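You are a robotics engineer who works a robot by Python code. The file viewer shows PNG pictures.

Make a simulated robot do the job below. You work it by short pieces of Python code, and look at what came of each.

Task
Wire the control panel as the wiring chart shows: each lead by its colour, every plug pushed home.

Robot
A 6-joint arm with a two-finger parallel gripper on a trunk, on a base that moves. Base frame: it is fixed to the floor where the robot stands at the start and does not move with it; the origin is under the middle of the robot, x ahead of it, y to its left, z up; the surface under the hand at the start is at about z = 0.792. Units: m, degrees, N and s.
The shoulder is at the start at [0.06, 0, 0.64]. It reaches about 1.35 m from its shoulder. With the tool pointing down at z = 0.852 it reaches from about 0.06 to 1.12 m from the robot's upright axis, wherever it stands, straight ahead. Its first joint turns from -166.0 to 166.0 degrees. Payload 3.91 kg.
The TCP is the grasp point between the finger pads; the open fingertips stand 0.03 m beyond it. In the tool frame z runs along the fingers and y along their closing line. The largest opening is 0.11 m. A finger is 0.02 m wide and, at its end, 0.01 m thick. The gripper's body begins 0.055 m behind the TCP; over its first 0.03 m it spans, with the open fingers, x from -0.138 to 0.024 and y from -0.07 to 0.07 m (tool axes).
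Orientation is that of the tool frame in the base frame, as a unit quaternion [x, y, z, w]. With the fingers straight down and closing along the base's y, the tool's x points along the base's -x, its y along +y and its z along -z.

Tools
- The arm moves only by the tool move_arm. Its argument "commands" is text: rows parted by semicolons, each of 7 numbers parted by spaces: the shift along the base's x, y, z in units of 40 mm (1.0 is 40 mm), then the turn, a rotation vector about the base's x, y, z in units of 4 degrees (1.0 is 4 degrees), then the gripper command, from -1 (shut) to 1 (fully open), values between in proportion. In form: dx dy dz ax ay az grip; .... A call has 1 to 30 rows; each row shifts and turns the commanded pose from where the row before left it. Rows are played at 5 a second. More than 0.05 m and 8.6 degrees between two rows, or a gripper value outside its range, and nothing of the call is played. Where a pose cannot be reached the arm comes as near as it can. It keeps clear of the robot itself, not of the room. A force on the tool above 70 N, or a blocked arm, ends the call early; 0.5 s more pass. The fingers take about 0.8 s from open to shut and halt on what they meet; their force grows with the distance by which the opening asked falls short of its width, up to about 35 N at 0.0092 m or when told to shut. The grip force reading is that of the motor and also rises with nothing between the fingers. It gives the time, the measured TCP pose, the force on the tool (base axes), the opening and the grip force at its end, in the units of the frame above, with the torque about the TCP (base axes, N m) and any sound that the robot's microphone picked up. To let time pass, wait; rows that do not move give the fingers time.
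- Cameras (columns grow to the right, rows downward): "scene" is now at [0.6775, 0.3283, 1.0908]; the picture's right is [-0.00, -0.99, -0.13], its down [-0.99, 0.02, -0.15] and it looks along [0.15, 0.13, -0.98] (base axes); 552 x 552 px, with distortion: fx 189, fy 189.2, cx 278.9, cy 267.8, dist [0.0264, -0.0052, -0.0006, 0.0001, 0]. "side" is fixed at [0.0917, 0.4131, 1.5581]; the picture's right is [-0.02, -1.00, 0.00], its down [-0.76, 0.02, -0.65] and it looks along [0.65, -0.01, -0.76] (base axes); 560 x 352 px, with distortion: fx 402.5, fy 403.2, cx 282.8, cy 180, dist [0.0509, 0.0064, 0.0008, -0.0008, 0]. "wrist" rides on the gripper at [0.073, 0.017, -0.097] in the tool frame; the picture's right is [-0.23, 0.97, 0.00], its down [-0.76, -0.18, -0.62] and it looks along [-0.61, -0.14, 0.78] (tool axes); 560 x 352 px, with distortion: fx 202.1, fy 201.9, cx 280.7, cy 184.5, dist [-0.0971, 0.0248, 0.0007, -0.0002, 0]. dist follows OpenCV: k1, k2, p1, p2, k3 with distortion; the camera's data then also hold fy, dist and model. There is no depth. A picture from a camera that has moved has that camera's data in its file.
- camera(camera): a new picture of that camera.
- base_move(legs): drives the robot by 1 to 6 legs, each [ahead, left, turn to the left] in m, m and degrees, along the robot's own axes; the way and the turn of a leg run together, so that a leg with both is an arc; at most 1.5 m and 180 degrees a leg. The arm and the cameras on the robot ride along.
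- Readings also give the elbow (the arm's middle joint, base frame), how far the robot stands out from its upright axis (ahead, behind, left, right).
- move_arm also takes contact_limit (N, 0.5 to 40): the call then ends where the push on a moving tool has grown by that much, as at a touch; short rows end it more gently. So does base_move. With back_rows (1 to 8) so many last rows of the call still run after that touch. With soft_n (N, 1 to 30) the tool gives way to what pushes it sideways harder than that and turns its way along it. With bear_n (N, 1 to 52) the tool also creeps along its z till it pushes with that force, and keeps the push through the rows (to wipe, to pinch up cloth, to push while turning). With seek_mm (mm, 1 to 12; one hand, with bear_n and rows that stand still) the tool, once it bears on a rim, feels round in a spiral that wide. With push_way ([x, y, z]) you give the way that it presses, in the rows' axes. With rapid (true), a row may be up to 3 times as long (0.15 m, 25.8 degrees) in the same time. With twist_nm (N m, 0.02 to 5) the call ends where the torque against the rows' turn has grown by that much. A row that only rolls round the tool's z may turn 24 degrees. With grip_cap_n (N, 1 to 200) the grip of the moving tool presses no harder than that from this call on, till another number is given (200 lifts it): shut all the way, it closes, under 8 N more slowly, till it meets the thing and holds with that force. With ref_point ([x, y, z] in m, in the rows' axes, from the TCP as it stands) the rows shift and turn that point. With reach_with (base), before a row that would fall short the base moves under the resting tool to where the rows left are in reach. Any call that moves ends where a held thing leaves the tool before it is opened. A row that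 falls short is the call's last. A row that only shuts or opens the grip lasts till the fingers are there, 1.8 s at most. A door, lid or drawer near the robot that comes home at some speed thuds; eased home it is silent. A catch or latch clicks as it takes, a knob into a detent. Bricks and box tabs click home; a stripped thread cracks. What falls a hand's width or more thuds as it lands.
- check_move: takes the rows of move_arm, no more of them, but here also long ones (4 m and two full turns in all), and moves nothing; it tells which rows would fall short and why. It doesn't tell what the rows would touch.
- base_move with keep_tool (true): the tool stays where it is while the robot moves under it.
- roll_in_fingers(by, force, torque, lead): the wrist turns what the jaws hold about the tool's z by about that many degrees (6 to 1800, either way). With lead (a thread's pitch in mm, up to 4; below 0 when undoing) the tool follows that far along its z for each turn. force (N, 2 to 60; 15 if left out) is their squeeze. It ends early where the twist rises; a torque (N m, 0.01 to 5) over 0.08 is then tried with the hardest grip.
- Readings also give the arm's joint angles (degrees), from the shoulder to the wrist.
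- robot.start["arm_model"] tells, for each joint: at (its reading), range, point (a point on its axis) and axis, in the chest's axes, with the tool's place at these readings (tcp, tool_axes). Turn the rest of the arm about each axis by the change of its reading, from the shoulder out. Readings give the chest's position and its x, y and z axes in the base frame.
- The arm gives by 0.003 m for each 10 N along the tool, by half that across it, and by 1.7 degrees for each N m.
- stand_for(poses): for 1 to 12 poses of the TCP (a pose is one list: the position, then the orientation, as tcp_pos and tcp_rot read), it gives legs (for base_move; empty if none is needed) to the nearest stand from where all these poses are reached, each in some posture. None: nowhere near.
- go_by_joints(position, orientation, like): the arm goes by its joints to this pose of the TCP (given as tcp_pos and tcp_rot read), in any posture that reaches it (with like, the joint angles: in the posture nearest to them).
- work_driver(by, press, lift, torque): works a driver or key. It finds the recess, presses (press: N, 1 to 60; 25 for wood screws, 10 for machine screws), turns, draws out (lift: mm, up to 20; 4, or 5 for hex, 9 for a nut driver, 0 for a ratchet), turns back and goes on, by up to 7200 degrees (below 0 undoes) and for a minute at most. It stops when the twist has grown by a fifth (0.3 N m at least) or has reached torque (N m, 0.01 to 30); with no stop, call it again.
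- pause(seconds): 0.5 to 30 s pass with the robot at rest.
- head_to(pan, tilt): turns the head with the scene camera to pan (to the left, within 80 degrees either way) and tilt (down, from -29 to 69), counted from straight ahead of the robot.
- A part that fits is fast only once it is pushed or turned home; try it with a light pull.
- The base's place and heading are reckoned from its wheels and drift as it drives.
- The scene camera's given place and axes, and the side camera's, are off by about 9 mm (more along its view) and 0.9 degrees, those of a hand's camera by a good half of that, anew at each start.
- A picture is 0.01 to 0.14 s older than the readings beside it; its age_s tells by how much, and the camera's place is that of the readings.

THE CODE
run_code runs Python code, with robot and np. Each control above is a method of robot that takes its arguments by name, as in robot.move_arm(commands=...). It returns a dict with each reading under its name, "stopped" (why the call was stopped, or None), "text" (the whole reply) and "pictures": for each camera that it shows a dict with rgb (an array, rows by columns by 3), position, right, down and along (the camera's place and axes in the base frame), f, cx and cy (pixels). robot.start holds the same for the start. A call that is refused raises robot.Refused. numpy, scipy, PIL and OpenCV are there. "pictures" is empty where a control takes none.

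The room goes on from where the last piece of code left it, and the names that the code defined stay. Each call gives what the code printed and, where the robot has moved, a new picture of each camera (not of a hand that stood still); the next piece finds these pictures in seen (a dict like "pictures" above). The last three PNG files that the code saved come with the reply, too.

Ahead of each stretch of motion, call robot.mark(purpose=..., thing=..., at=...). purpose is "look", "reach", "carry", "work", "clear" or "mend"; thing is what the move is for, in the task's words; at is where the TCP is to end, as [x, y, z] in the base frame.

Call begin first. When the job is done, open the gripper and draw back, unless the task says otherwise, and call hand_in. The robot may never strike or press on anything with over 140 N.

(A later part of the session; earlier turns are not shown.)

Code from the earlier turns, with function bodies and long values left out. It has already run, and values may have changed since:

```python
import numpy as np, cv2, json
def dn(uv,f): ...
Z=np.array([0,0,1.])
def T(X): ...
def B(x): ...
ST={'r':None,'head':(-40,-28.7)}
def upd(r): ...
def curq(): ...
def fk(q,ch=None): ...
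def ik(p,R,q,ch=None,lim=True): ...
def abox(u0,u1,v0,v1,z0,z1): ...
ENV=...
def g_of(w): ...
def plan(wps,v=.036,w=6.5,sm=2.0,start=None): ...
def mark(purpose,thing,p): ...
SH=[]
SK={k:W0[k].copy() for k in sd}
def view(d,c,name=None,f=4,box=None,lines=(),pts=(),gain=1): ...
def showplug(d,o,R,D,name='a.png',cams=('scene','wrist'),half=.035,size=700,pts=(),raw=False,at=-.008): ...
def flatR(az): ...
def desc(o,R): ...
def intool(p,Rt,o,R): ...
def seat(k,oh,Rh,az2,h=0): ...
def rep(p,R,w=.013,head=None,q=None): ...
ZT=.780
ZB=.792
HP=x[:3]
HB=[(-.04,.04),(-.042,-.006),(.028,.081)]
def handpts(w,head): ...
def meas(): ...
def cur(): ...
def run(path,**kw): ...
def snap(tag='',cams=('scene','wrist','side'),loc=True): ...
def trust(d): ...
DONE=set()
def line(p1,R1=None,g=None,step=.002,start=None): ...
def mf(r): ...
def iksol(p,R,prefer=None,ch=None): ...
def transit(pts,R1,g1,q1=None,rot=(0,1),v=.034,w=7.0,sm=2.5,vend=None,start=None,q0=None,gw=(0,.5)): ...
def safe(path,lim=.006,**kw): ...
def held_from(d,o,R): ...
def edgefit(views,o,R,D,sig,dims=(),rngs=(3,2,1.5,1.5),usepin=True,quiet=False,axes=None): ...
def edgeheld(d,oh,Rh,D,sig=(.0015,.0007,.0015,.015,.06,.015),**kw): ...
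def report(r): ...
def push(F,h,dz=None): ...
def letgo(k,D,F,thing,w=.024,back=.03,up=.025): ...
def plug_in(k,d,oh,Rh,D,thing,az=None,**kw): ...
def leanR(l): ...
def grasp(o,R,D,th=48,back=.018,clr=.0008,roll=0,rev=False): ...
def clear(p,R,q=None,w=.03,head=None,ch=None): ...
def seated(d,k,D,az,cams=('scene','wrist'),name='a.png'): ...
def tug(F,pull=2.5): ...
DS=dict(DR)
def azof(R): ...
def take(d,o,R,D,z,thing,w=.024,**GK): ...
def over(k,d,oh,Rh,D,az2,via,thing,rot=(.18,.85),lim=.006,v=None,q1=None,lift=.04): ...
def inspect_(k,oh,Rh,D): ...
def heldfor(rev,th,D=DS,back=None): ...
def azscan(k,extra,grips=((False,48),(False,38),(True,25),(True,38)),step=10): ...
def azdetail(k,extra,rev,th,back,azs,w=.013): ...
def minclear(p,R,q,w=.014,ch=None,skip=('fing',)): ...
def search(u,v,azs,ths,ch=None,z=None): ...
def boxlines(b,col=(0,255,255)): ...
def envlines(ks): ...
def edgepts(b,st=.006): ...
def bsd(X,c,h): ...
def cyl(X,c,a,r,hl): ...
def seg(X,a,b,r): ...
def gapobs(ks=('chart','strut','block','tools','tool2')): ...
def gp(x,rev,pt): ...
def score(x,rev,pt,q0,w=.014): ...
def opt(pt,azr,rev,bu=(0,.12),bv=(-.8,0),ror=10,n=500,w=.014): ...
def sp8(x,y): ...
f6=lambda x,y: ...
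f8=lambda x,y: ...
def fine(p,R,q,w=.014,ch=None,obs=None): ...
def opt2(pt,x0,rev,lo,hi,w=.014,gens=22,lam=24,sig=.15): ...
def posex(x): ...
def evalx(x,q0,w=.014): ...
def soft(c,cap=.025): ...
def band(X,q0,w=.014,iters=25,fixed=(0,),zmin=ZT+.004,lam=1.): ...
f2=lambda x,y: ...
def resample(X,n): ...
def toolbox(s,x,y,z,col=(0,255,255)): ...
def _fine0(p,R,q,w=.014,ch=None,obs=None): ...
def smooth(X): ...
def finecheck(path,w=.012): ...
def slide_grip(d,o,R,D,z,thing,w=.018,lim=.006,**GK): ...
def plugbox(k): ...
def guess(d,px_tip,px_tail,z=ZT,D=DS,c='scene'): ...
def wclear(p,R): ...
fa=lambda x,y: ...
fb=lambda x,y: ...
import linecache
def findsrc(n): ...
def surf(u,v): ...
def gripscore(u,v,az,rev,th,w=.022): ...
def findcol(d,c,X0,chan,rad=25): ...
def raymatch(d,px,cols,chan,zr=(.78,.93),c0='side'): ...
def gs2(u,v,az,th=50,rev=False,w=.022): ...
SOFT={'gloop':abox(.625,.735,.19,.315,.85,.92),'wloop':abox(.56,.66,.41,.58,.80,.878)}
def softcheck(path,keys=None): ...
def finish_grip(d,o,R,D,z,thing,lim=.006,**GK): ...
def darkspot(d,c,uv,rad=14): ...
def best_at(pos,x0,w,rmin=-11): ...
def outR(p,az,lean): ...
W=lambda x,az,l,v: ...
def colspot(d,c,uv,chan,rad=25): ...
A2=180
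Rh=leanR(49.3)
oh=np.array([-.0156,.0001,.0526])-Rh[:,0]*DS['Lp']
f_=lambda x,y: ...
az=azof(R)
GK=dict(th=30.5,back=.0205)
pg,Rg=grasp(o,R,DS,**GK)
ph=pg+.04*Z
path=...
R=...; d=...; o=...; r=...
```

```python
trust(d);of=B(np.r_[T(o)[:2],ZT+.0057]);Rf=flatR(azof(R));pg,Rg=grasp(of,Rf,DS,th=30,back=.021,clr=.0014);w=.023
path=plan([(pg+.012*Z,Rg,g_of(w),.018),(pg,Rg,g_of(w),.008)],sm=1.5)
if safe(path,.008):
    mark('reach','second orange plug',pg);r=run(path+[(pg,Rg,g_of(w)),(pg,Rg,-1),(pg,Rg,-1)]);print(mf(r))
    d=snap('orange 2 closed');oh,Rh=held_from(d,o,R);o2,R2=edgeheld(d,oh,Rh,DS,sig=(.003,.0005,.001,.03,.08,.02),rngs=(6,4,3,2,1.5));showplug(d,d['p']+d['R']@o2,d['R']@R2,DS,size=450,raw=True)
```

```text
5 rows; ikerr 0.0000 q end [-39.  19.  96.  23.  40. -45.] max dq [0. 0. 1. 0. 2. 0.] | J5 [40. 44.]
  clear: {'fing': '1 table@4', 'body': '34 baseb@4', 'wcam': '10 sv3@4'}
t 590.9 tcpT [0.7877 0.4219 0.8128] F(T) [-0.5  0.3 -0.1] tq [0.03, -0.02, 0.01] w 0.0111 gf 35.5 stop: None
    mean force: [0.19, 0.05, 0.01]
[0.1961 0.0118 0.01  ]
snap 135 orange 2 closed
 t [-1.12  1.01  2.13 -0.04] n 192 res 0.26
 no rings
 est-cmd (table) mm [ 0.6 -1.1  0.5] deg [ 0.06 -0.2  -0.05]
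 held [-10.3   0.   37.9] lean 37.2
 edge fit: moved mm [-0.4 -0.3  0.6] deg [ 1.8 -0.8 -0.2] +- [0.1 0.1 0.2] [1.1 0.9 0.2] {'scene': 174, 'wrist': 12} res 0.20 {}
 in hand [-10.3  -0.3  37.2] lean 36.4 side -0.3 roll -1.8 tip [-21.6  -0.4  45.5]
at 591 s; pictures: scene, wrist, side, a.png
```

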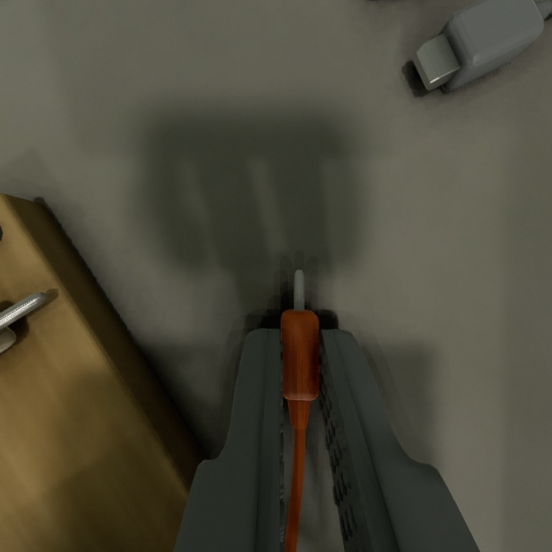

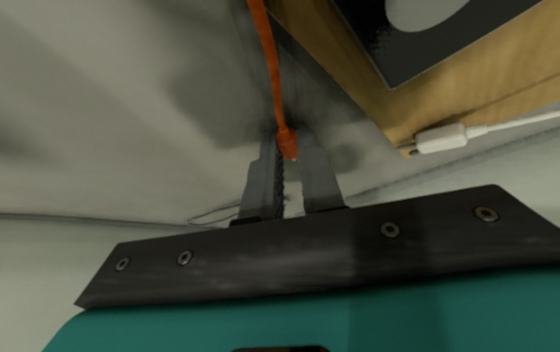

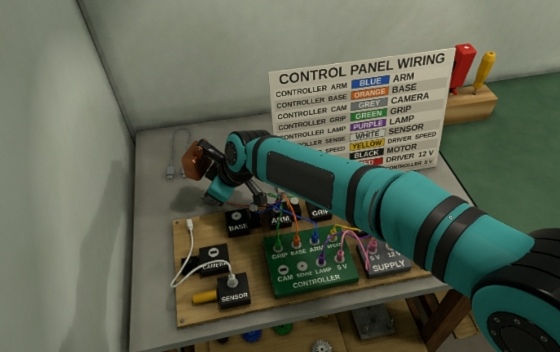

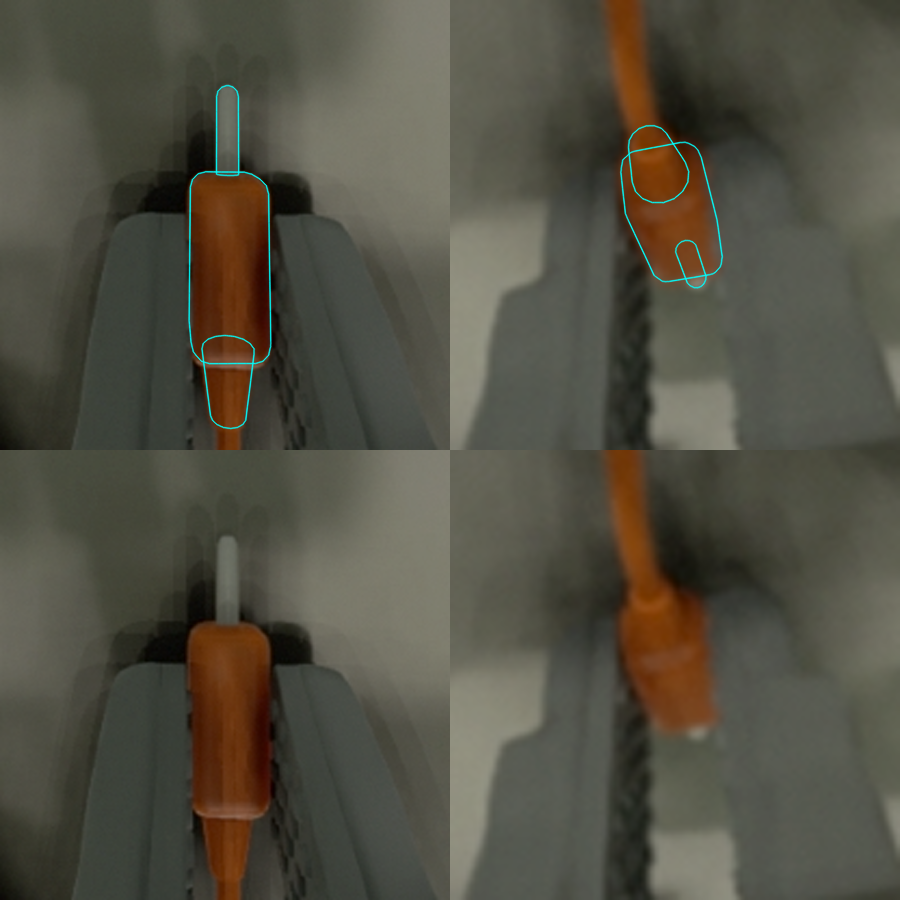

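```python
oh=np.array([-.0103,-.0002,.0374]);Rh=leanR(36.3)
ENV['white2']=abox(.695,.748,.479,.495,ZB,ZB+.0115);ENV['grey1']=abox(.88,.925,.478,.538,ZT,ZT+.01)
for az in (30,40,50,60,70,80,90,100):
    ps,Rs=seat('BASE',oh,Rh,az);so=iksol(ps,Rs);print(az,len(so),end='')
    if so:rep(ps,Rs,.018,q=so[0]);s2=iksol(ps+.03*Z,Rs);print('     hover',[np.round(q) for q in s2[:1]])
    else:print(' no ik',ik(ps,Rs,np.array([-40,35,70,0,110,0.])))
```

```text
30 0 no ik (array([-42.1863,  39.2171,  66.0212,   0.9179, 115.    ,   1.0912]), np.float64(0.08472039360165018))
40 0 no ik (array([-44.2197,  38.9758,  66.4889,  -7.2095, 115.    ,  -8.6306]), np.float64(0.08059897675345806))
50 0 no ik (array([-46.2026,  38.1595,  68.0483, -14.9397, 115.    , -17.8787]), np.float64(0.06655345876336585))
60 0 no ik (array([-48.0987,  36.8594,  70.4572, -21.9838, 115.    , -26.3035]), np.float64(0.04427743952091034))
70 0 no ik (array([-49.8966,  35.1822,  73.4415, -28.2565, 115.    , -33.7948]), np.float64(0.01575531430299407))
80 2 q [-52.  33.  77. -34. 112. -40.] err 0.0000 {'fing': '4 baseb', 'body': '48 cam', 'flange': '42 wallL', 'wrist': '-3 wallL', 'head': '-0 white2', 'neck': '49 wallL', 'fore': '12 wallL'}
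     hover [array([-52.,  32.,  75., -34., 114., -42.])]
90 2 q [-53.  31.  81. -39. 106. -46.] err 0.0000 {'fing': '4 baseb', 'body': '44 cam', 'flange': '40 wallL', 'wrist': '-5 wallL', 'head': '-0 white2', 'neck': '46 wallL', 'fore': '9 wallL'}
     hover [array([-53.,  30.,  79., -39., 108., -48.])]
100 2 q [-54.  28.  85. -43. 100. -51.] err 0.0000 {'fing': '4 baseb', 'body': '43 cam', 'flange': '42 wallL', 'wrist': '-2 wallL', 'head': '-0 white2', 'neck': '48 wallL', 'fore': '12 wallL'}
     hover [array([-54.,  28.,  83., -44., 102., -53.])]
at 591 s; pictures: none, as the robot has not moved
```

```python
print('HP',HP,'HB',HB)
def wristwall(p,R,q):
    _,_,pts,axs=fk(q);c=T(pts[4]);a=T(axs[4]);ext=.048*abs(a[1])+.042*np.sqrt(1-a[1]**2);return .624-c[1]-ext
for lean,bk in ((36.3,0),(36.3,.004),(42,0),(48,0)):
  R_=leanR(lean);o_=(oh if lean<40 else heldfor(False,lean,back=.021)[0])+bk*R_[:,0]
  for az in (90,100,105,110,115,120,130,150,165):
    ps,Rs=seat('BASE',o_,R_,az);so=iksol(ps,Rs)
    if not so:print(lean,az,'no ik');continue
    q=so[0];c=clear(ps,Rs,q,.014);H_=T(ps+handpts(.014,ST['head'])['head'][0]@Rs.T)
    print(lean,bk,az,'J5 %.0f'%q[4],'wall %.0f'%(wristwall(ps,Rs,q)*1000),'headlow',np.round(H_[H_[:,2].argmin()],3),{k:'%.0f %s'%(a*1000,b) for k,(a,b) in c.items() if a<.02 and k!='wrist'})
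ps,Rs=seat('BASE',oh,Rh,100)
for tilt in (-29,0,15,30,45,60,69):
    H_=T(ps+handpts(.014,(0,tilt))['head'][0]@Rs.T);print(tilt,np.round(H_[H_[:,2].argmin()],3))
```

```text
HP [-0.0846 -0.0005 -0.1316] HB [(-0.04, 0.04), (-0.042, -0.006), (0.028, 0.081)]
36.3 0 90 J5 106 wall -4 headlow [0.751 0.484 0.803] {'fing': '4 baseb', 'head': '-0 white2', 'fore': '9 wallL'}
36.3 0 100 J5 100 wall 2 headlow [0.732 0.49  0.803] {'fing': '4 baseb', 'head': '-0 white2', 'fore': '12 wallL'}
36.3 0 105 J5 96 wall 6 headlow [0.722 0.491 0.803] {'fing': '4 baseb', 'head': '-0 white2', 'fore': '15 wallL'}
36.3 0 110 J5 93 wall 13 headlow [0.713 0.492 0.803] {'fing': '4 baseb', 'head': '-7 cam2'}
36.3 0 115 J5 89 wall 21 headlow [0.703 0.492 0.803] {'fing': '4 baseb', 'head': '-9 cam2'}
36.3 0 120 J5 86 wall 30 headlow [0.693 0.49  0.803] {'fing': '4 baseb', 'head': '-11 cam'}
36.3 0 130 J5 78 wall 51 headlow [0.674 0.486 0.803] {'fing': '4 baseb', 'head': '-11 cam'}
36.3 0 150 J5 61 wall 107 headlow [0.64  0.467 0.803] {'fing': '4 baseb', 'head': '-11 cam'}
36.3 0 165 J5 48 wall 150 headlow [0.62  0.446 0.803] {'fing': '4 baseb', 'head': '-11 cam', 'neck': '-7 PSENSOR'}
36.3 0.004 90 J5 107 wall -4 headlow [0.751 0.484 0.807] {'fing': '8 baseb', 'head': '4 white2', 'fore': '9 wallL'}
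36.3 0.004 100 J5 100 wall 1 headlow [0.732 0.49  0.807] {'fing': '8 baseb', 'head': '4 white2', 'fore': '12 wallL'}
36.3 0.004 105 J5 97 wall 6 headlow [0.722 0.491 0.807] {'fing': '8 baseb', 'head': '4 white2', 'fore': '15 wallL'}
36.3 0.004 110 J5 93 wall 13 headlow [0.713 0.492 0.807] {'fing': '8 baseb', 'head': '-5 cam2'}
36.3 0.004 115 J5 90 wall 20 headlow [0.703 0.492 0.807] {'fing': '8 baseb', 'head': '-7 cam'}
36.3 0.004 120 J5 86 wall 29 headlow [0.693 0.49  0.807] {'fing': '8 baseb', 'head': '-7 cam'}
36.3 0.004 130 J5 78 wall 51 headlow [0.674 0.486 0.807] {'fing': '8 baseb', 'head': '-7 cam'}
36.3 0.004 150 J5 62 wall 107 headlow [0.64  0.467 0.807] {'fing': '8 baseb', 'head': '-7 cam'}
36.3 0.004 165 J5 48 wall 151 headlow [0.62  0.446 0.807] {'fing': '8 baseb', 'head': '-7 cam', 'neck': '-6 PSENSOR'}
42 0 90 J5 103 wall 8 headlow [0.751 0.488 0.814] {'fing': '6 baseb', 'head': '11 white2'}
42 0 100 J5 97 wall 12 headlow [0.731 0.493 0.814] {'fing': '6 baseb', 'head': '11 white2'}
42 0 105 J5 94 wall 16 headlow [0.722 0.495 0.814] {'fing': '6 baseb', 'head': '7 cam2'}
42 0 110 J5 90 wall 22 headlow [0.711 0.495 0.814] {'fing': '6 baseb', 'head': '2 cam'}
42 0 115 J5 87 wall 29 headlow [0.701 0.495 0.814] {'fing': '6 baseb', 'head': '1 cam'}
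42 0 120 J5 83 wall 37 headlow [0.691 0.494 0.814] {'fing': '6 baseb', 'head': '1 cam'}
42 0 130 J5 76 wall 57 headlow [0.672 0.489 0.814] {'fing': '6 baseb', 'head': '1 cam'}
42 0 150 J5 60 wall 108 headlow [0.637 0.469 0.814] {'fing': '6 baseb', 'head': '1 cam'}
42 0 165 J5 47 wall 152 headlow [0.617 0.447 0.814] {'fing': '6 baseb', 'head': '-6 PSENSOR', 'neck': '3 PSENSOR'}
48 0 90 J5 99 wall 23 headlow [0.751 0.49  0.826] {'fing': '7 baseb'}
48 0 100 J5 94 wall 27 headlow [0.731 0.495 0.826] {'fing': '7 baseb'}
48 0 105 J5 91 wall 30 headlow [0.721 0.496 0.826] {'fing': '7 baseb', 'head': '16 cam2'}
48 0 110 J5 88 wall 35 headlow [0.711 0.497 0.826] {'fing': '7 baseb', 'head': '12 cam2'}
48 0 115 J5 84 wall 42 headlow [0.701 0.496 0.826] {'fing': '7 baseb', 'head': '13 cam'}
48 0 120 J5 81 wall 49 headlow [0.691 0.495 0.826] {'fing': '7 baseb', 'head': '13 cam'}
48 0 130 J5 74 wall 66 headlow [0.671 0.49  0.826] {'fing': '7 baseb', 'head': '13 cam'}
48 0 150 J5 59 wall 111 headlow [0.636 0.47  0.826] {'fing': '7 baseb', 'head': '8 PSENSOR'}
48 0 165 J5 48 wall 149 headlow [0.615 0.447 0.826] {'fing': '7 baseb', 'head': '-6 PSENSOR'}
-29 [0.668 0.552 0.756]
0 [0.676 0.506 0.77 ]
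15 [0.651 0.491 0.785]
30 [0.653 0.476 0.803]
45 [0.646 0.517 0.817]
60 [0.648 0.509 0.827]
69 [0.648 0.505 0.834]
at 591 s; pictures: none, as the robot has not moved
```

```python
A2=112
ps,Rs=seat('BASE',oh,Rh,A2);rep(ps,Rs,.02,head=(0,62),q=iksol(ps,Rs)[0])
trust(d);p0,R0=cur();pe=ps+.028*Z;print(T(pe))
path=transit([p0+.04*Z,B([.765,.405,.895]),pe+B([.015,-.005,.025]),pe+.012*Z,pe],Rs,-1,rot=(.12,.85),v=[.016,.026,.024,.018,.012],w=7.5)
softcheck(path)
if safe(path,.007):
    mark('carry','second orange plug',pe);r=run(path+[path[-1]]);d,o2,R2=inspect_('BASE',oh,Rh,DS)
```

```text
q [-56.  25.  90. -48.  92. -57.] err 0.0000 {'fing': '4 baseb', 'body': '43 cam', 'flange': '52 wallL', 'wrist': '9 wallL', 'head': '12 cam2', 'neck': '36 cam2', 'fore': '23 wallL'}
[0.7013 0.4023 0.8722]
  soft: {'gloop': '-37 wcam@2', 'wloop': '-38 head@18'}
21 rows; ikerr 0.0000 q end [-56.  24.  88. -48.  93. -59.] max dq [2. 1. 3. 6. 5. 2.] | J5 [40. 94.]
  clear: {'fing': '4 table@0', 'body': '36 baseb@0', 'wrist': '9 wallL@20', 'wcam': '12 sv3@0', 'head': '17 cam2@20', 'fore': '23 wallL@18'}
t 595.5 tcpT [0.7007 0.4024 0.8718] F(T) [0.1 0.2 0.3] tq [0.01, 0.02, -0.01] w 0.011 gf 34.7 stop: None
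snap 136 above BASE
 t [-1.46 -0.38  0.14 -0.13] n 198 res 0.13
 rings 1 + 2 bad 0 shift [-0.   0.4 -0.3  0.7 -0.5 -0.5] res 0.2
 est-cmd (table) mm [-0.5  0.7  0. ] deg [0.15 0.24 0.21]
 edge fit: moved mm [-0.3  0.2  0.3] deg [ 0.  -1.3  0.3] +- [0.1 0.1 0.2] [0.7 0.9 0.2] {'scene': 169, 'wrist': 14} res 0.18 {}
 in hand [-10.3   0.   37. ] lean 35.0 side 0.3 roll -0.0 tip [-21.7   0.1  45.1]
tip-socket [-1.1359  1.2879 14.2114] prior tip [-21.6  -0.2  45.7]
at 595 s; pictures: scene, wrist, side, a.png
```

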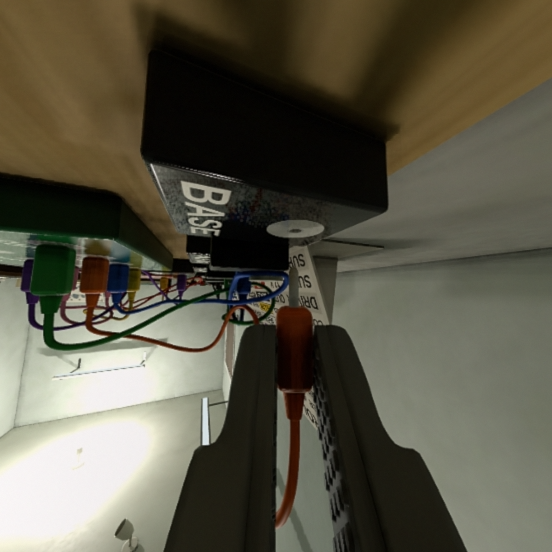

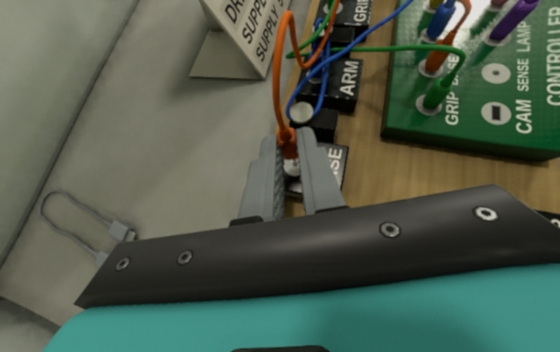

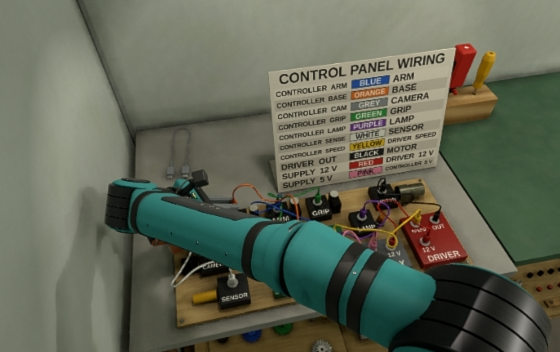

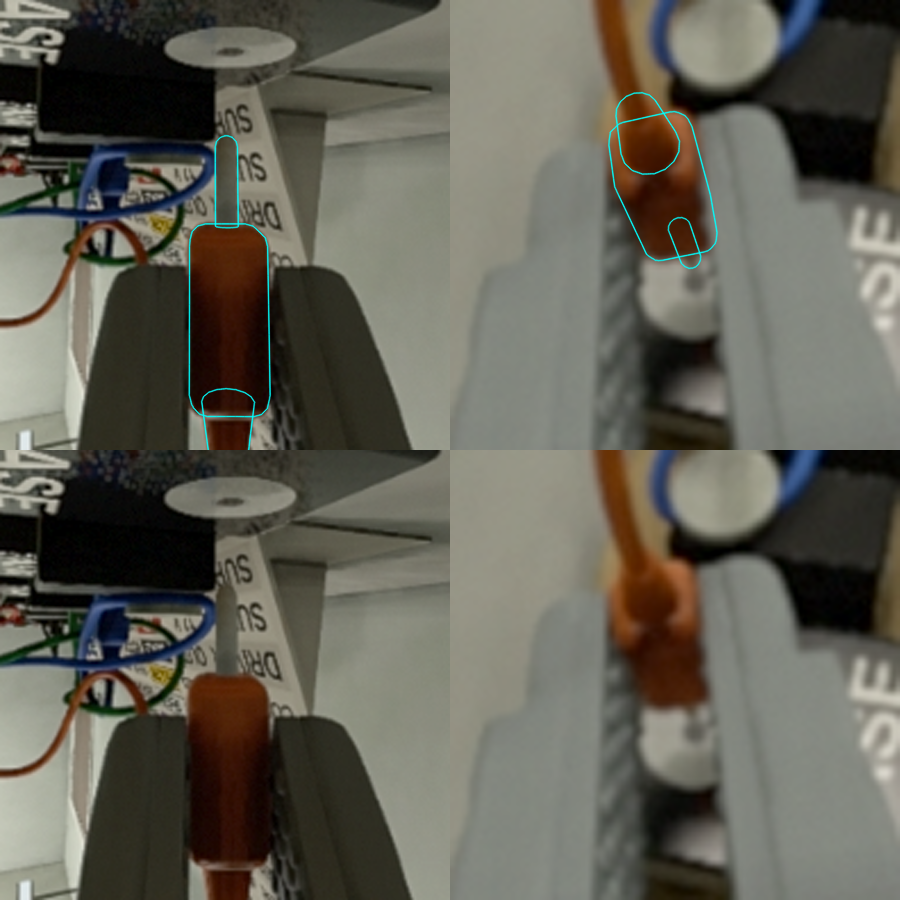

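```python
print(findsrc('upd')[1]);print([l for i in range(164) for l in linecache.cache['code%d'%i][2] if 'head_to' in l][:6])
p_before=meas()[0].copy()
mark('work','orange plug in BASE',seat('BASE',oh,Rh,A2)[0])
r=robot.head_to(pan=0,tilt=62);print(r['text'][:600]);upd(r);print(ST['head'],T(meas()[0]-p_before)*1000)
```

```text
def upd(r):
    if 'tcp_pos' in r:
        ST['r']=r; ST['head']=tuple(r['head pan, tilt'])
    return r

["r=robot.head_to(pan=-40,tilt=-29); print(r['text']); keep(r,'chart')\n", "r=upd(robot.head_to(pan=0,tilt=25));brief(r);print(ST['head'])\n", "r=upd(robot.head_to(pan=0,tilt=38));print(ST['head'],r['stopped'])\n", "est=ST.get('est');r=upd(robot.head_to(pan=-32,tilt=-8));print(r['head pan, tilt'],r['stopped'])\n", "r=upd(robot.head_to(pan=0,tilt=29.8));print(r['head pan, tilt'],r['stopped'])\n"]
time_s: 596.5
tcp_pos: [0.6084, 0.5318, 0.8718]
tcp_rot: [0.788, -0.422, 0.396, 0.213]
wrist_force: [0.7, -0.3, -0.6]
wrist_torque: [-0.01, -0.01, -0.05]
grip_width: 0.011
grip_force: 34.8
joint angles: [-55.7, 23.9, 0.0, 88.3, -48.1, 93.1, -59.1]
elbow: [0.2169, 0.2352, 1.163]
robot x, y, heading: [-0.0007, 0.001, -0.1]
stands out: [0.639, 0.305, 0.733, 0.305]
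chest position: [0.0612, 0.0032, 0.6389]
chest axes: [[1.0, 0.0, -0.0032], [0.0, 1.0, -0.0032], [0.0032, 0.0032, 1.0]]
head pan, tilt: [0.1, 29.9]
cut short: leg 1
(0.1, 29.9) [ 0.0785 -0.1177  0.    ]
at 596 s; pictures: scene, wrist, side
```

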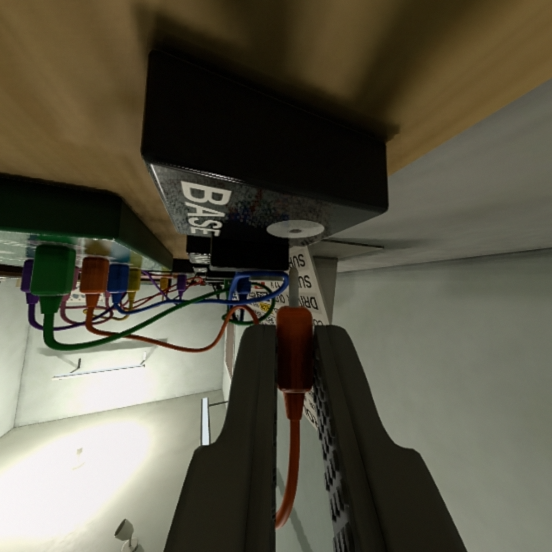

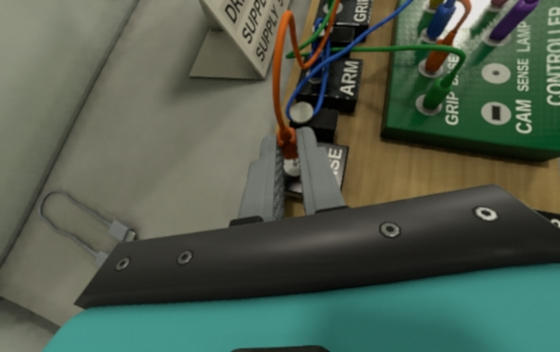

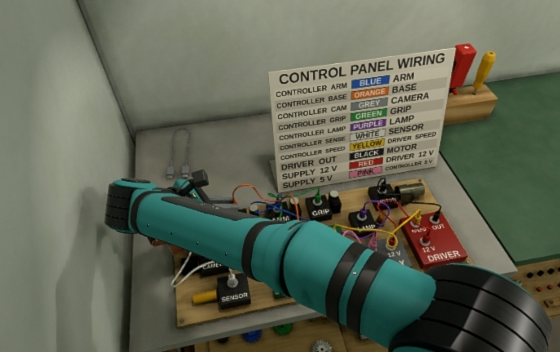

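```python
Rh=leanR(35.6);oh=np.array([-.0217,0,.0453])-Rh[:,0]*DS['Lp']
for az in (104,106,108,110,112):
    out=[]
    for h in (.005,.007,.009):
        ps,Rs=seat('BASE',oh,Rh,az,h);q=iksol(ps,Rs)[0];c=clear(ps,Rs,q,.014);out.append('h%.0f: head %.0f %s'%(h*1000,c['head'][0]*1000,c['head'][1]))
    print(az,'wall %.0f'%(wristwall(ps,Rs,q)*1000),'fore %.0f'%(c['fore'][0]*1000),out)
s=SH[136];_,_,pts,axs=fk(curq());c_=pts[4];a_=axs[4];e1=np.cross(a_,Z);e1/=np.linalg.norm(e1);e2=np.cross(a_,e1);th_=np.linspace(0,2*np.pi,25)
L=[(c_+s_*.048*a_+.042*(np.cos(th_)[:,None]*e1+np.sin(th_)[:,None]*e2),(255,255,0)) for s_ in(-1,1)]+[(np.array([B([.45,.624,.78]),B([1.087,.624,.78]),B([1.087,.624,1.2])]),(255,0,255))]
view(s,'side','a.png',f=5,box=(60,100,260,320),lines=L+envlines(['cam2','cam']),gain=1.4)
view(SH[134],'side','b.png',f=12,box=(165,225,245,290),lines=envlines(['cam2','cam']),gain=1.8)
```

```text
104 wall 4 fore 13 ['h5: head 3 white2', 'h7: head 5 white2', 'h9: head 5 cam']
106 wall 6 fore 14 ['h5: head 2 cam2', 'h7: head 2 cam2', 'h9: head 2 cam2']
108 wall 9 fore 16 ['h5: head -2 cam2', 'h7: head -2 cam2', 'h9: head -2 cam2']
110 wall 11 fore 19 ['h5: head -6 cam2', 'h7: head -4 cam2', 'h9: head -2 cam2']
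112 wall 14 fore 21 ['h5: head -6 cam2', 'h7: head -4 cam', 'h9: head -3 cam2']
at 596 s; pictures: a.png, b.png
```

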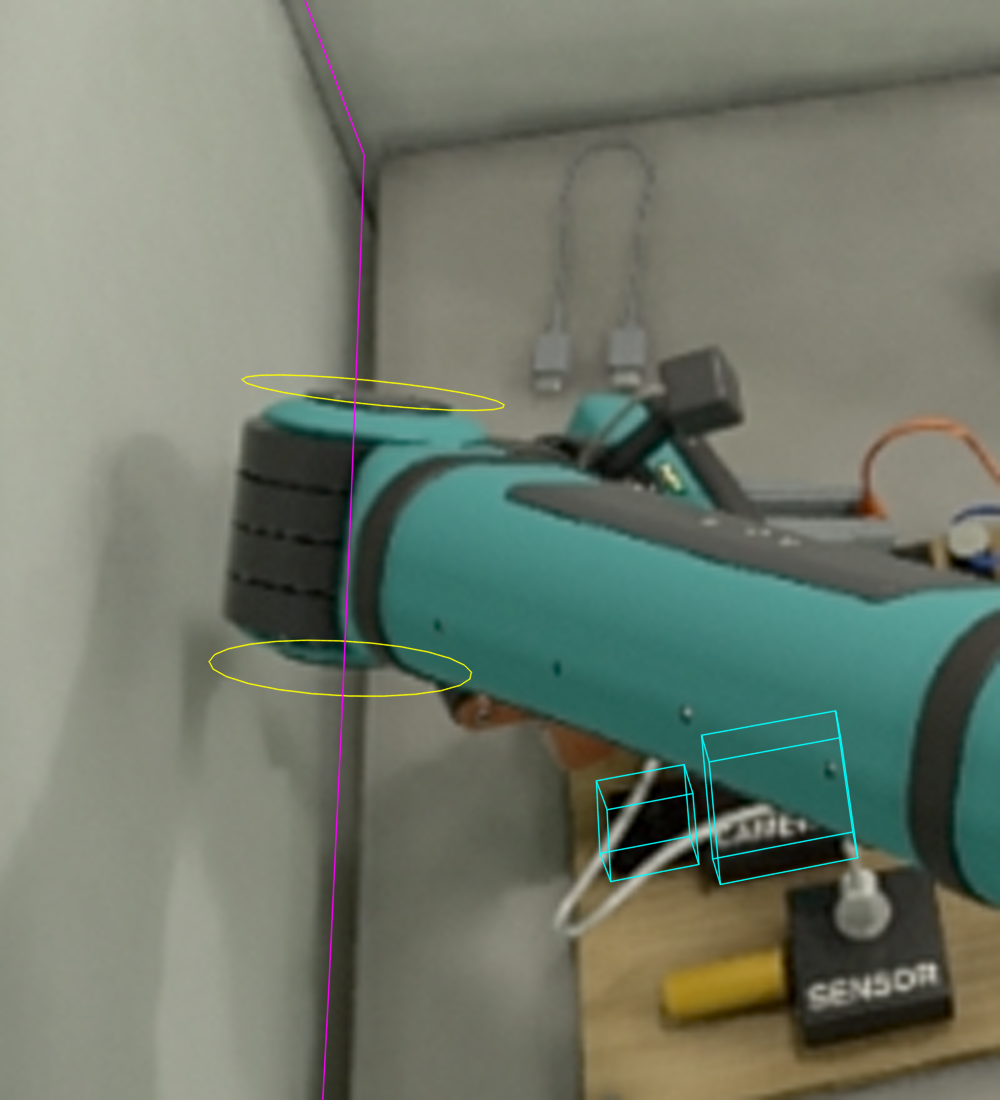

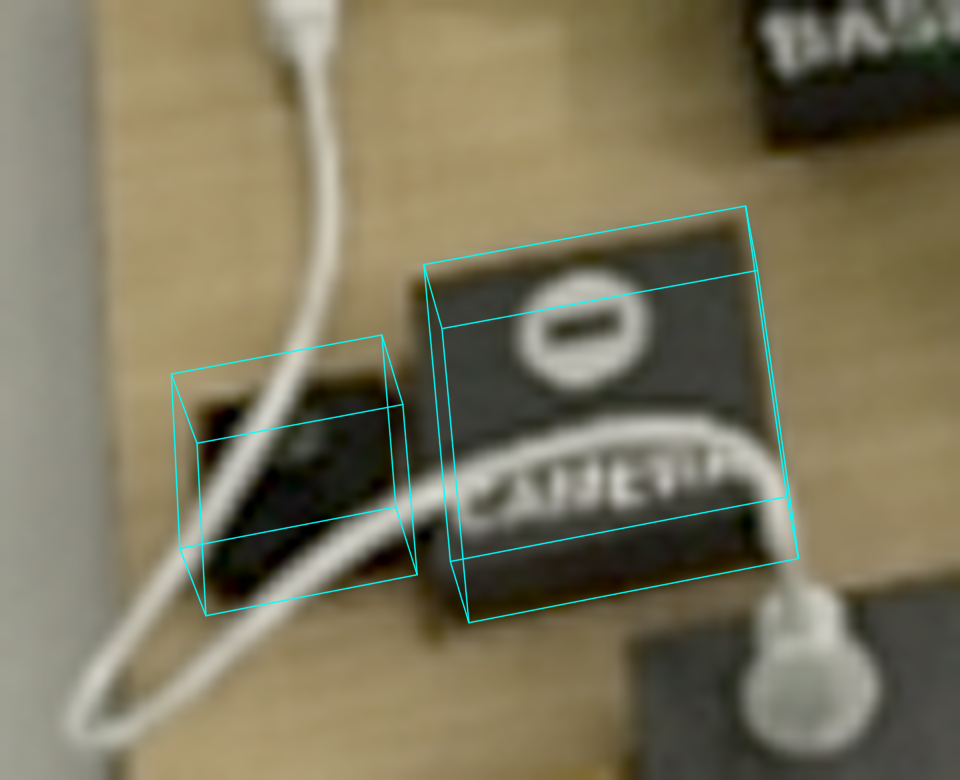

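```python
d=SH[136];trust(d);A2=104.5;thing='orange plug in BASE'
ps,Rs=seat('BASE',oh,Rh,A2);mark('work',thing,ps);ST['seat']=('BASE',oh,DS,ps)
a=line(ps+(DS['Lp']+.004)*Z,Rs,step=.004);path=a+line(ps+(DS['Lp']-.0035)*Z,step=.0022,start=a[-1][:2]);r=run(path+[path[-1]]*3);F,h,sn=report(r)
if F[2]<6 and np.linalg.norm(F[:2])<5:
    p,R_=cur();p1=np.r_[(p+B(np.r_[np.clip(F[:2]/5000,-.0008,.0008),0]))[:2],ps[2]+.0062];path=line(p1,step=.0022);r=run(path+[path[-1]]*3);F,h,sn=report(r);print(r['wrist_torque'])
    d=snap('orange started');o2,R2=edgeheld(d,oh,Rh,DS,usepin=False);showplug(d,d['p']+d['R']@o2,d['R']@R2,DS,size=450,raw=True,at=0)
```

```text
t 598.5 tcpT [0.7046 0.402  0.8538] F(T) [-1.8  0.8  1.3] tq [-0.02, 0.02, -0.03] w 0.011 gf 35.1 stop: None
    mean force: [-0.91, -0.43, 0.91]
   F [-1.  -0.2  0.9] front h 10.0 []
t 599.6 tcpT [0.7056 0.4045 0.8509] F(T) [-0.3 -1.   2.6] tq [-0.14, 0.0, -0.02] w 0.011 gf 35.2 stop: None
    mean force: [-0.42, -0.95, 2.48]
   F [-0.6 -0.8  2.5] front h 7.3 []
[-0.14, 0.0, -0.02]
snap 137 orange started
 t [-1.47  0.    0.11  0.05] n 198 res 0.14
 rings 0 + 2 bad 0 shift [-0.  -0.2 -0.   0.2  0.   0.1] res 0.3
 est-cmd (table) mm [0.9 0.4 1.1] deg [-0.24 -0.08 -0.18]
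 edge fit: moved mm [0.1 0.3 0.2] deg [ 0.7 -1.9  0.7] +- [0.1 0.1 0.4] [0.8 1.1 0.3] {'scene': 91, 'wrist': 10} res 0.17 {}
 in hand [-10.5   0.3  37. ] lean 33.7 side 0.7 roll -0.7 tip [-22.2   0.5  44.8]
at 600 s; pictures: scene, wrist, side, a.png
```

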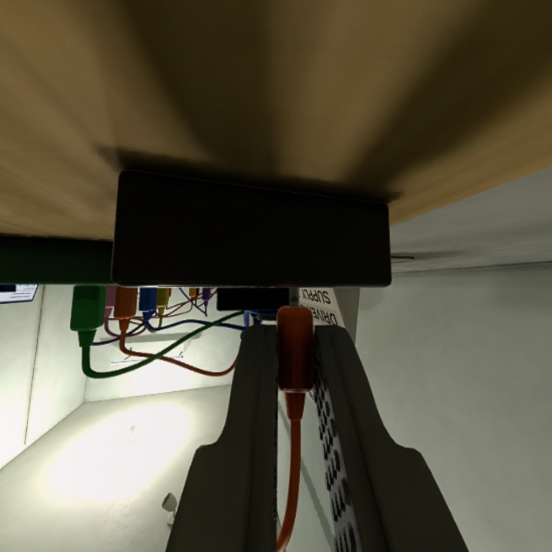

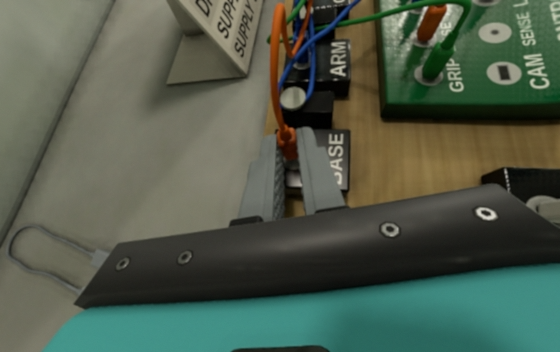

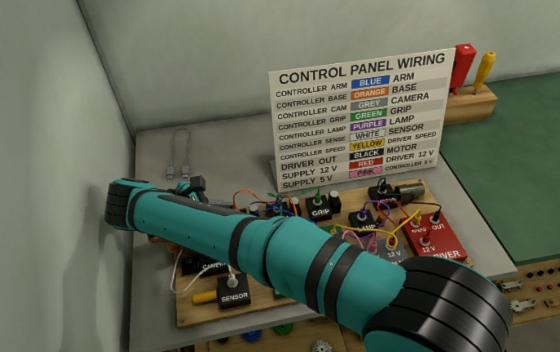

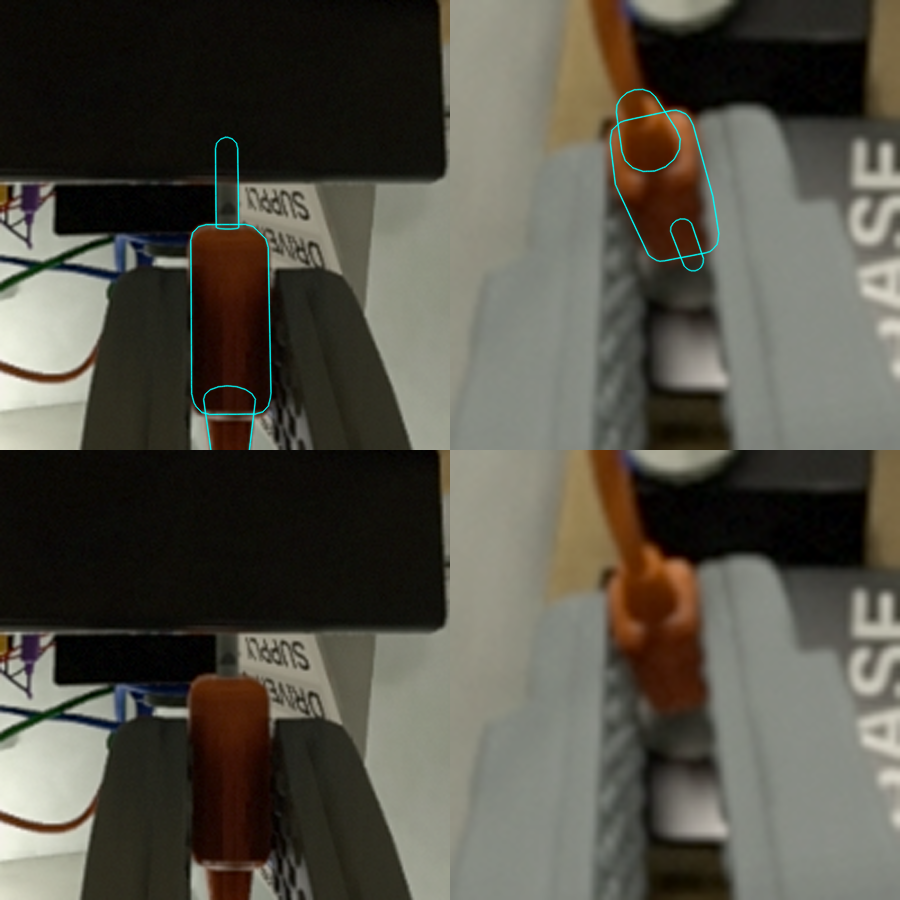

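```python
p0,R0=cur();trust(d);p0,R0=cur();w=.0175
c=B([np.cos(np.radians(A2)),np.sin(np.radians(A2)),0]);Rw=np.c_[-Z,np.cross(c,-Z),c];ow=SK['BASE']+.0073*Z
pg,Rg=grasp(ow,Rw,DS,th=48,back=.0205)
path=[(p0,R0,g_of(w))]+line(pg,Rg,g=g_of(w),step=.004)
if safe(path,.003):
    r=run(path+[path[-1]]*2);print(mf(r));d=snap('orange leaned')
    o,R,_=edgefit([(d,'scene'),(d,'wrist')],ow,Rw,DS,[.003,.0007,.001,.1,.05,.05],rngs=(5,4,3,2,1.5),usepin=False);print(T(o-SK['BASE'])*1000,np.degrees(T(R[:,0])));showplug(d,o,R,DS,size=450,raw=True,at=0)
```

```text
6 rows; ikerr 0.0000 q end [-53.  25.  86. -37.  91. -56.] max dq [0. 1. 0. 2. 1. 1.] | J5 [91. 98.]
  clear: {'fing': '12 baseb@0', 'body': '49 cam@0', 'flange': '43 wallL@0', 'wrist': '-2 wallL@0', 'head': '5 white2@0', 'fore': '12 wallL@0'}
NOT SAFE 1.295656158550268e-05 [('wrist', (-0.0018653001575589245, 'wallL', 0))]
at 600 s; pictures: none, as the robot has not moved
```

```python
q=curq();ww=[]
for p_,R_,g_ in path:q,e=ik(p_,R_,q);ww.append(round(wristwall(p_,R_,q)*1000))
print(ww)
if min(ww)>=4:
    r=run(path+[path[-1]]*2);print(mf(r));d=snap('orange leaned')
    o,R,_=edgefit([(d,'scene'),(d,'wrist')],ow,Rw,DS,[.003,.0007,.001,.1,.05,.05],rngs=(5,4,3,2,1.5),usepin=False);print(T(o-SK['BASE'])*1000,np.degrees(T(R[:,0])));showplug(d,o,R,DS,size=450,raw=True,at=0)
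```

```text
[3, 8, 13, 18, 24, 30]
at 600 s; pictures: none, as the robot has not moved
```

```python
r=run(path+[path[-1]]*2);print(mf(r));d=snap('orange leaned')
o,R,_=edgefit([(d,'scene'),(d,'wrist')],ow,Rw,DS,[.003,.0007,.001,.1,.05,.05],rngs=(5,4,3,2,1.5),usepin=False);print(T(o-SK['BASE'])*1000,np.degrees(T(R[:,0])));showplug(d,o,R,DS,size=450,raw=True,at=0)
```

```text
t 601.6 tcpT [0.7038 0.4017 0.8556] F(T) [-1.5 -0.7  0.5] tq [-0.01, 0.0, -0.05] w 0.0178 gf 0.1 stop: None
    mean force: [-0.05, 0.29, 0.1]
[0.0078 0.2942 0.1   ]
snap 138 orange leaned
 t [-0.22 -0.31  0.8  -0.79] n 198 res 0.16
 rings 0 + 1 bad 0 shift [ 0.2  0.2 -0.3  0.2 -0.2 -0. ] res 0.0
 est-cmd (table) mm [ 0.  -0.1 -1.6] deg [-0.03  0.07 -0.21]
 edge fit: moved mm [-0.2 -0.3  0.2] deg [-1.  -0.2  0.9] +- [0.1 0.1 0.2] [1.3 1.  0.2] {'scene': 158, 'wrist': 41} res 0.12 {}
[0.2665 0.2686 7.5188] [ -0.926   -0.0442 -57.2883]
at 602 s; pictures: scene, wrist, side, a.png
```

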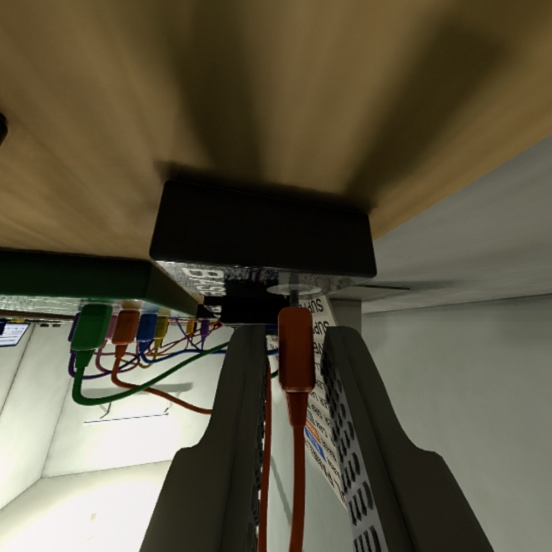

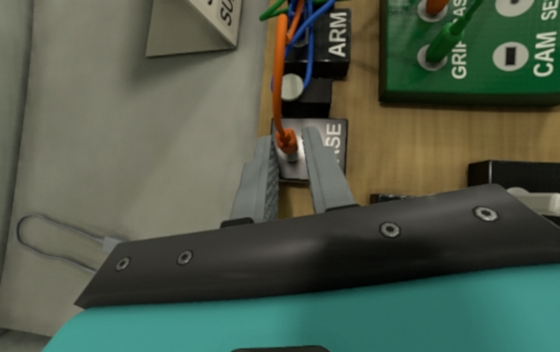

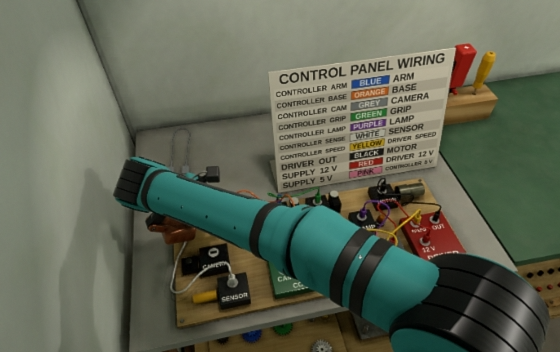

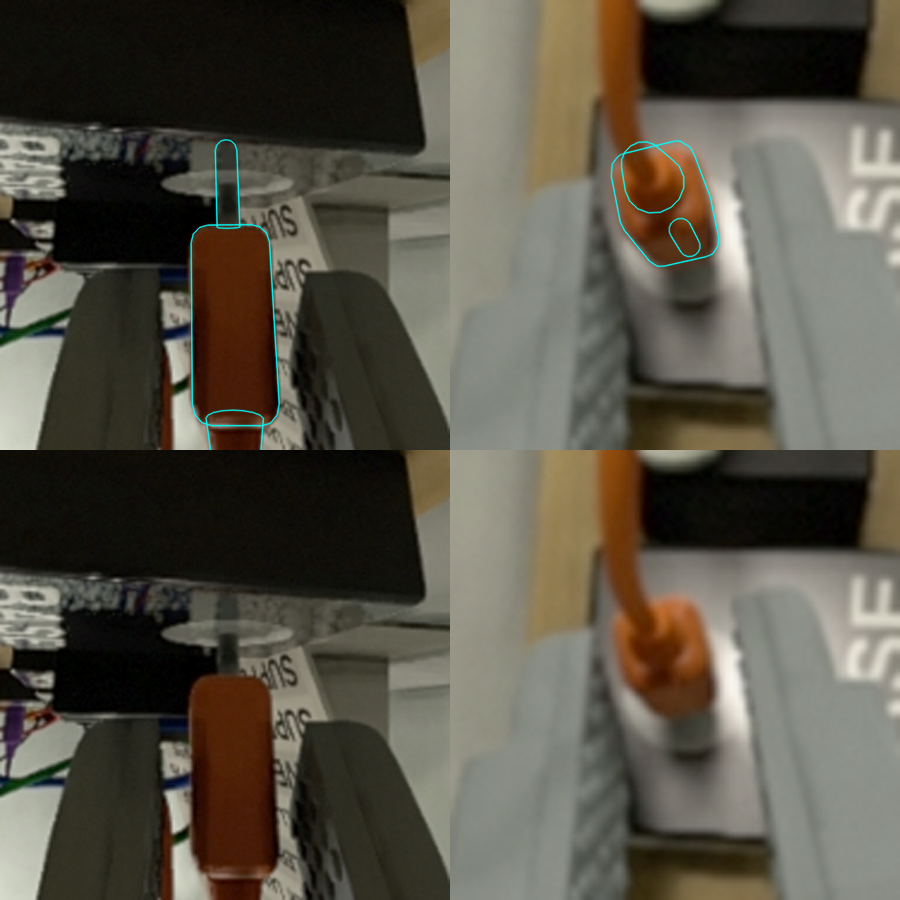

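```python
trust(d);ow=SK['BASE']+.0075*Z;pg,Rg=grasp(ow,Rw,DS,th=48,back=.0205);print(T(pg-cur()[0])*1000)
r=run([(pg,Rg,ST['g']),(pg,Rg,ST['g']),(pg,Rg,-1),(pg,Rg,-1),(pg,Rg,-1)]);F=mf(r);print(F)
oh,Rh=intool(pg,Rg,ow,Rw);ps,Rs=seat('BASE',oh,Rh,A2);ST['seat']=('BASE',oh,DS,ps)
F,h,snapd=push(F,.0075)
for i in range(3):
    if snapd and F[2]>9 or F[2]>22 or np.linalg.norm(F[:2])>9:break
    F,h,sn=push(F,h,.002);snapd|=sn
if snapd:
    F=tug(F)
    if F[2]>-1.2:F=tug(F)
    if F[2]<=-1.2:
        d=letgo('BASE',DS,F,thing,w=.021,back=.03,up=.035);seated(d,'BASE',DS,A2);print(DONE)
```

```text
[-0.0475  0.1142  1.7544]
t 603.4 tcpT [0.704  0.4028 0.857 ] F(T) [-0.9 -1.5  0. ] tq [-0.02, 0.03, -0.01] w 0.0108 gf 35.6 stop: None
    mean force: [-0.52, -0.48, 0.08]
[-0.604  -0.3688  0.08  ]
t 605.1 tcpT [0.7038 0.4022 0.8504] F(T) [-0.4 -3.  10.8] tq [-0.29, -0.1, -0.01] w 0.0108 gf 35.2 stop: None
    mean force: [0.83, -3.1, 10.83]
    heard: snap
   F [ 0.2 -3.2 10.8] front h 0.7 ['heard: snap']
t 606.2 tcpT [0.7039 0.4019 0.8506] F(T) [-1.6  0.1  1.7] tq [-0.06, 0.02, 0.0] w 0.0108 gf 34.6 stop: None
    mean force: [-1.05, -0.6, 2.14]
   pull [-1.1 -0.4  2.1] rose 0.2 []
t 607.5 tcpT [0.704  0.4017 0.8507] F(T) [-0.5 -0.2 -1.2] tq [0.07, 0.11, 0.0] w 0.0108 gf 34.7 stop: None
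    mean force: [-0.78, -0.85, -0.15]
   pull [-0.9 -0.7 -0.2] rose 0.1 []
at 608 s; pictures: scene, wrist, side
```

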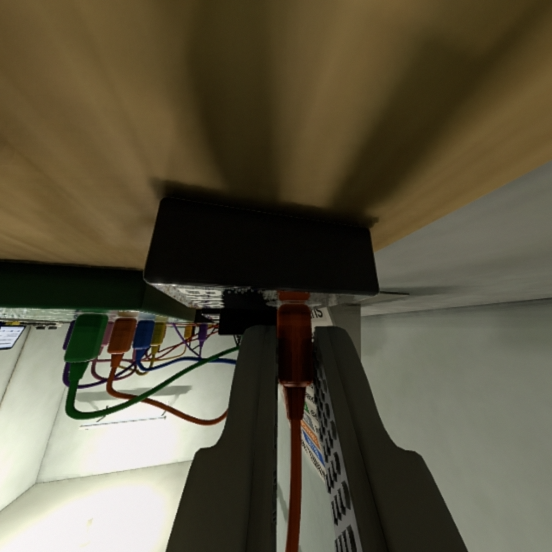

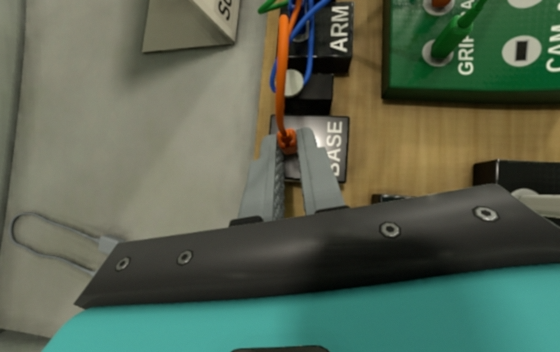

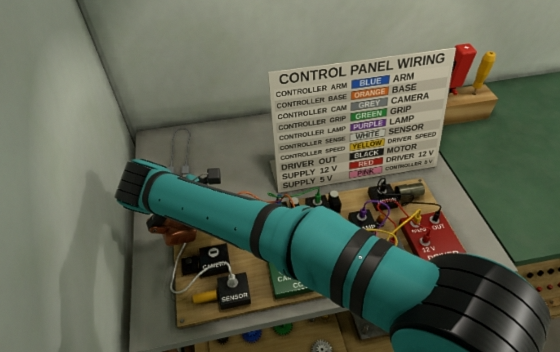

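```python
F=tug(F,3.)
if F[2]<=-1.2:
    d=letgo('BASE',DS,F,thing,w=.021,back=.03,up=.035);seated(d,'BASE',DS,A2);print(DONE)
```

```text
t 608.4 tcpT [0.704  0.4016 0.8509] F(T) [-0.8 -0.3 -2.7] tq [0.09, 0.1, 0.0] w 0.0108 gf 35.1 stop: None
    mean force: [-0.69, -0.53, -1.79]
   pull [-0.8 -0.4 -1.8] rose 0.2 []
t 609.8 tcpT [0.704  0.4011 0.8527] F(T) [-0.2 -0.9 -0.1] tq [0.0, 0.01, 0.01] w 0.0206 gf 0.1 stop: None
t 611.1 tcpT [0.6999 0.4215 0.9078] F(T) [-0.9 -0.9  0.6] tq [-0.01, 0.02, 0.0] w 0.0206 gf 0.0 stop: None
snap 139 left BASE
 t [-1.5   0.02  0.46  0.1 ] n 198 res 0.43
 rings 1 + 2 bad 0 shift [ 0.1  0.1 -0.4  0.2 -0.2  0.1] res 0.2
 est-cmd (table) mm [0.1 0.7 0.4] deg [ 0.04 -0.    0.24]
 edge fit: moved mm [-0.5  0.3 -0. ] deg [ 6.4  0.8 -0.8] +- [0.3 0.1 0.3] [1.9 1.1 0.4] {'scene': 85, 'wrist': 26} res 0.22 {}
BASE front face over the socket, mm [-0.3 -0.1  0.5]
{'GRIP', 'cLAMP', 'd12V', 'cGRIP', 'MOTOR', 'cBASE', 'c5V', 'cSPEED', 'ARM', 'SENSOR', 'BASE', 's12V', 'dSPEED', 'cARM', 's5V', 'dOUT', 'LAMP'}
at 611 s; pictures: scene, wrist, side, a.png
```

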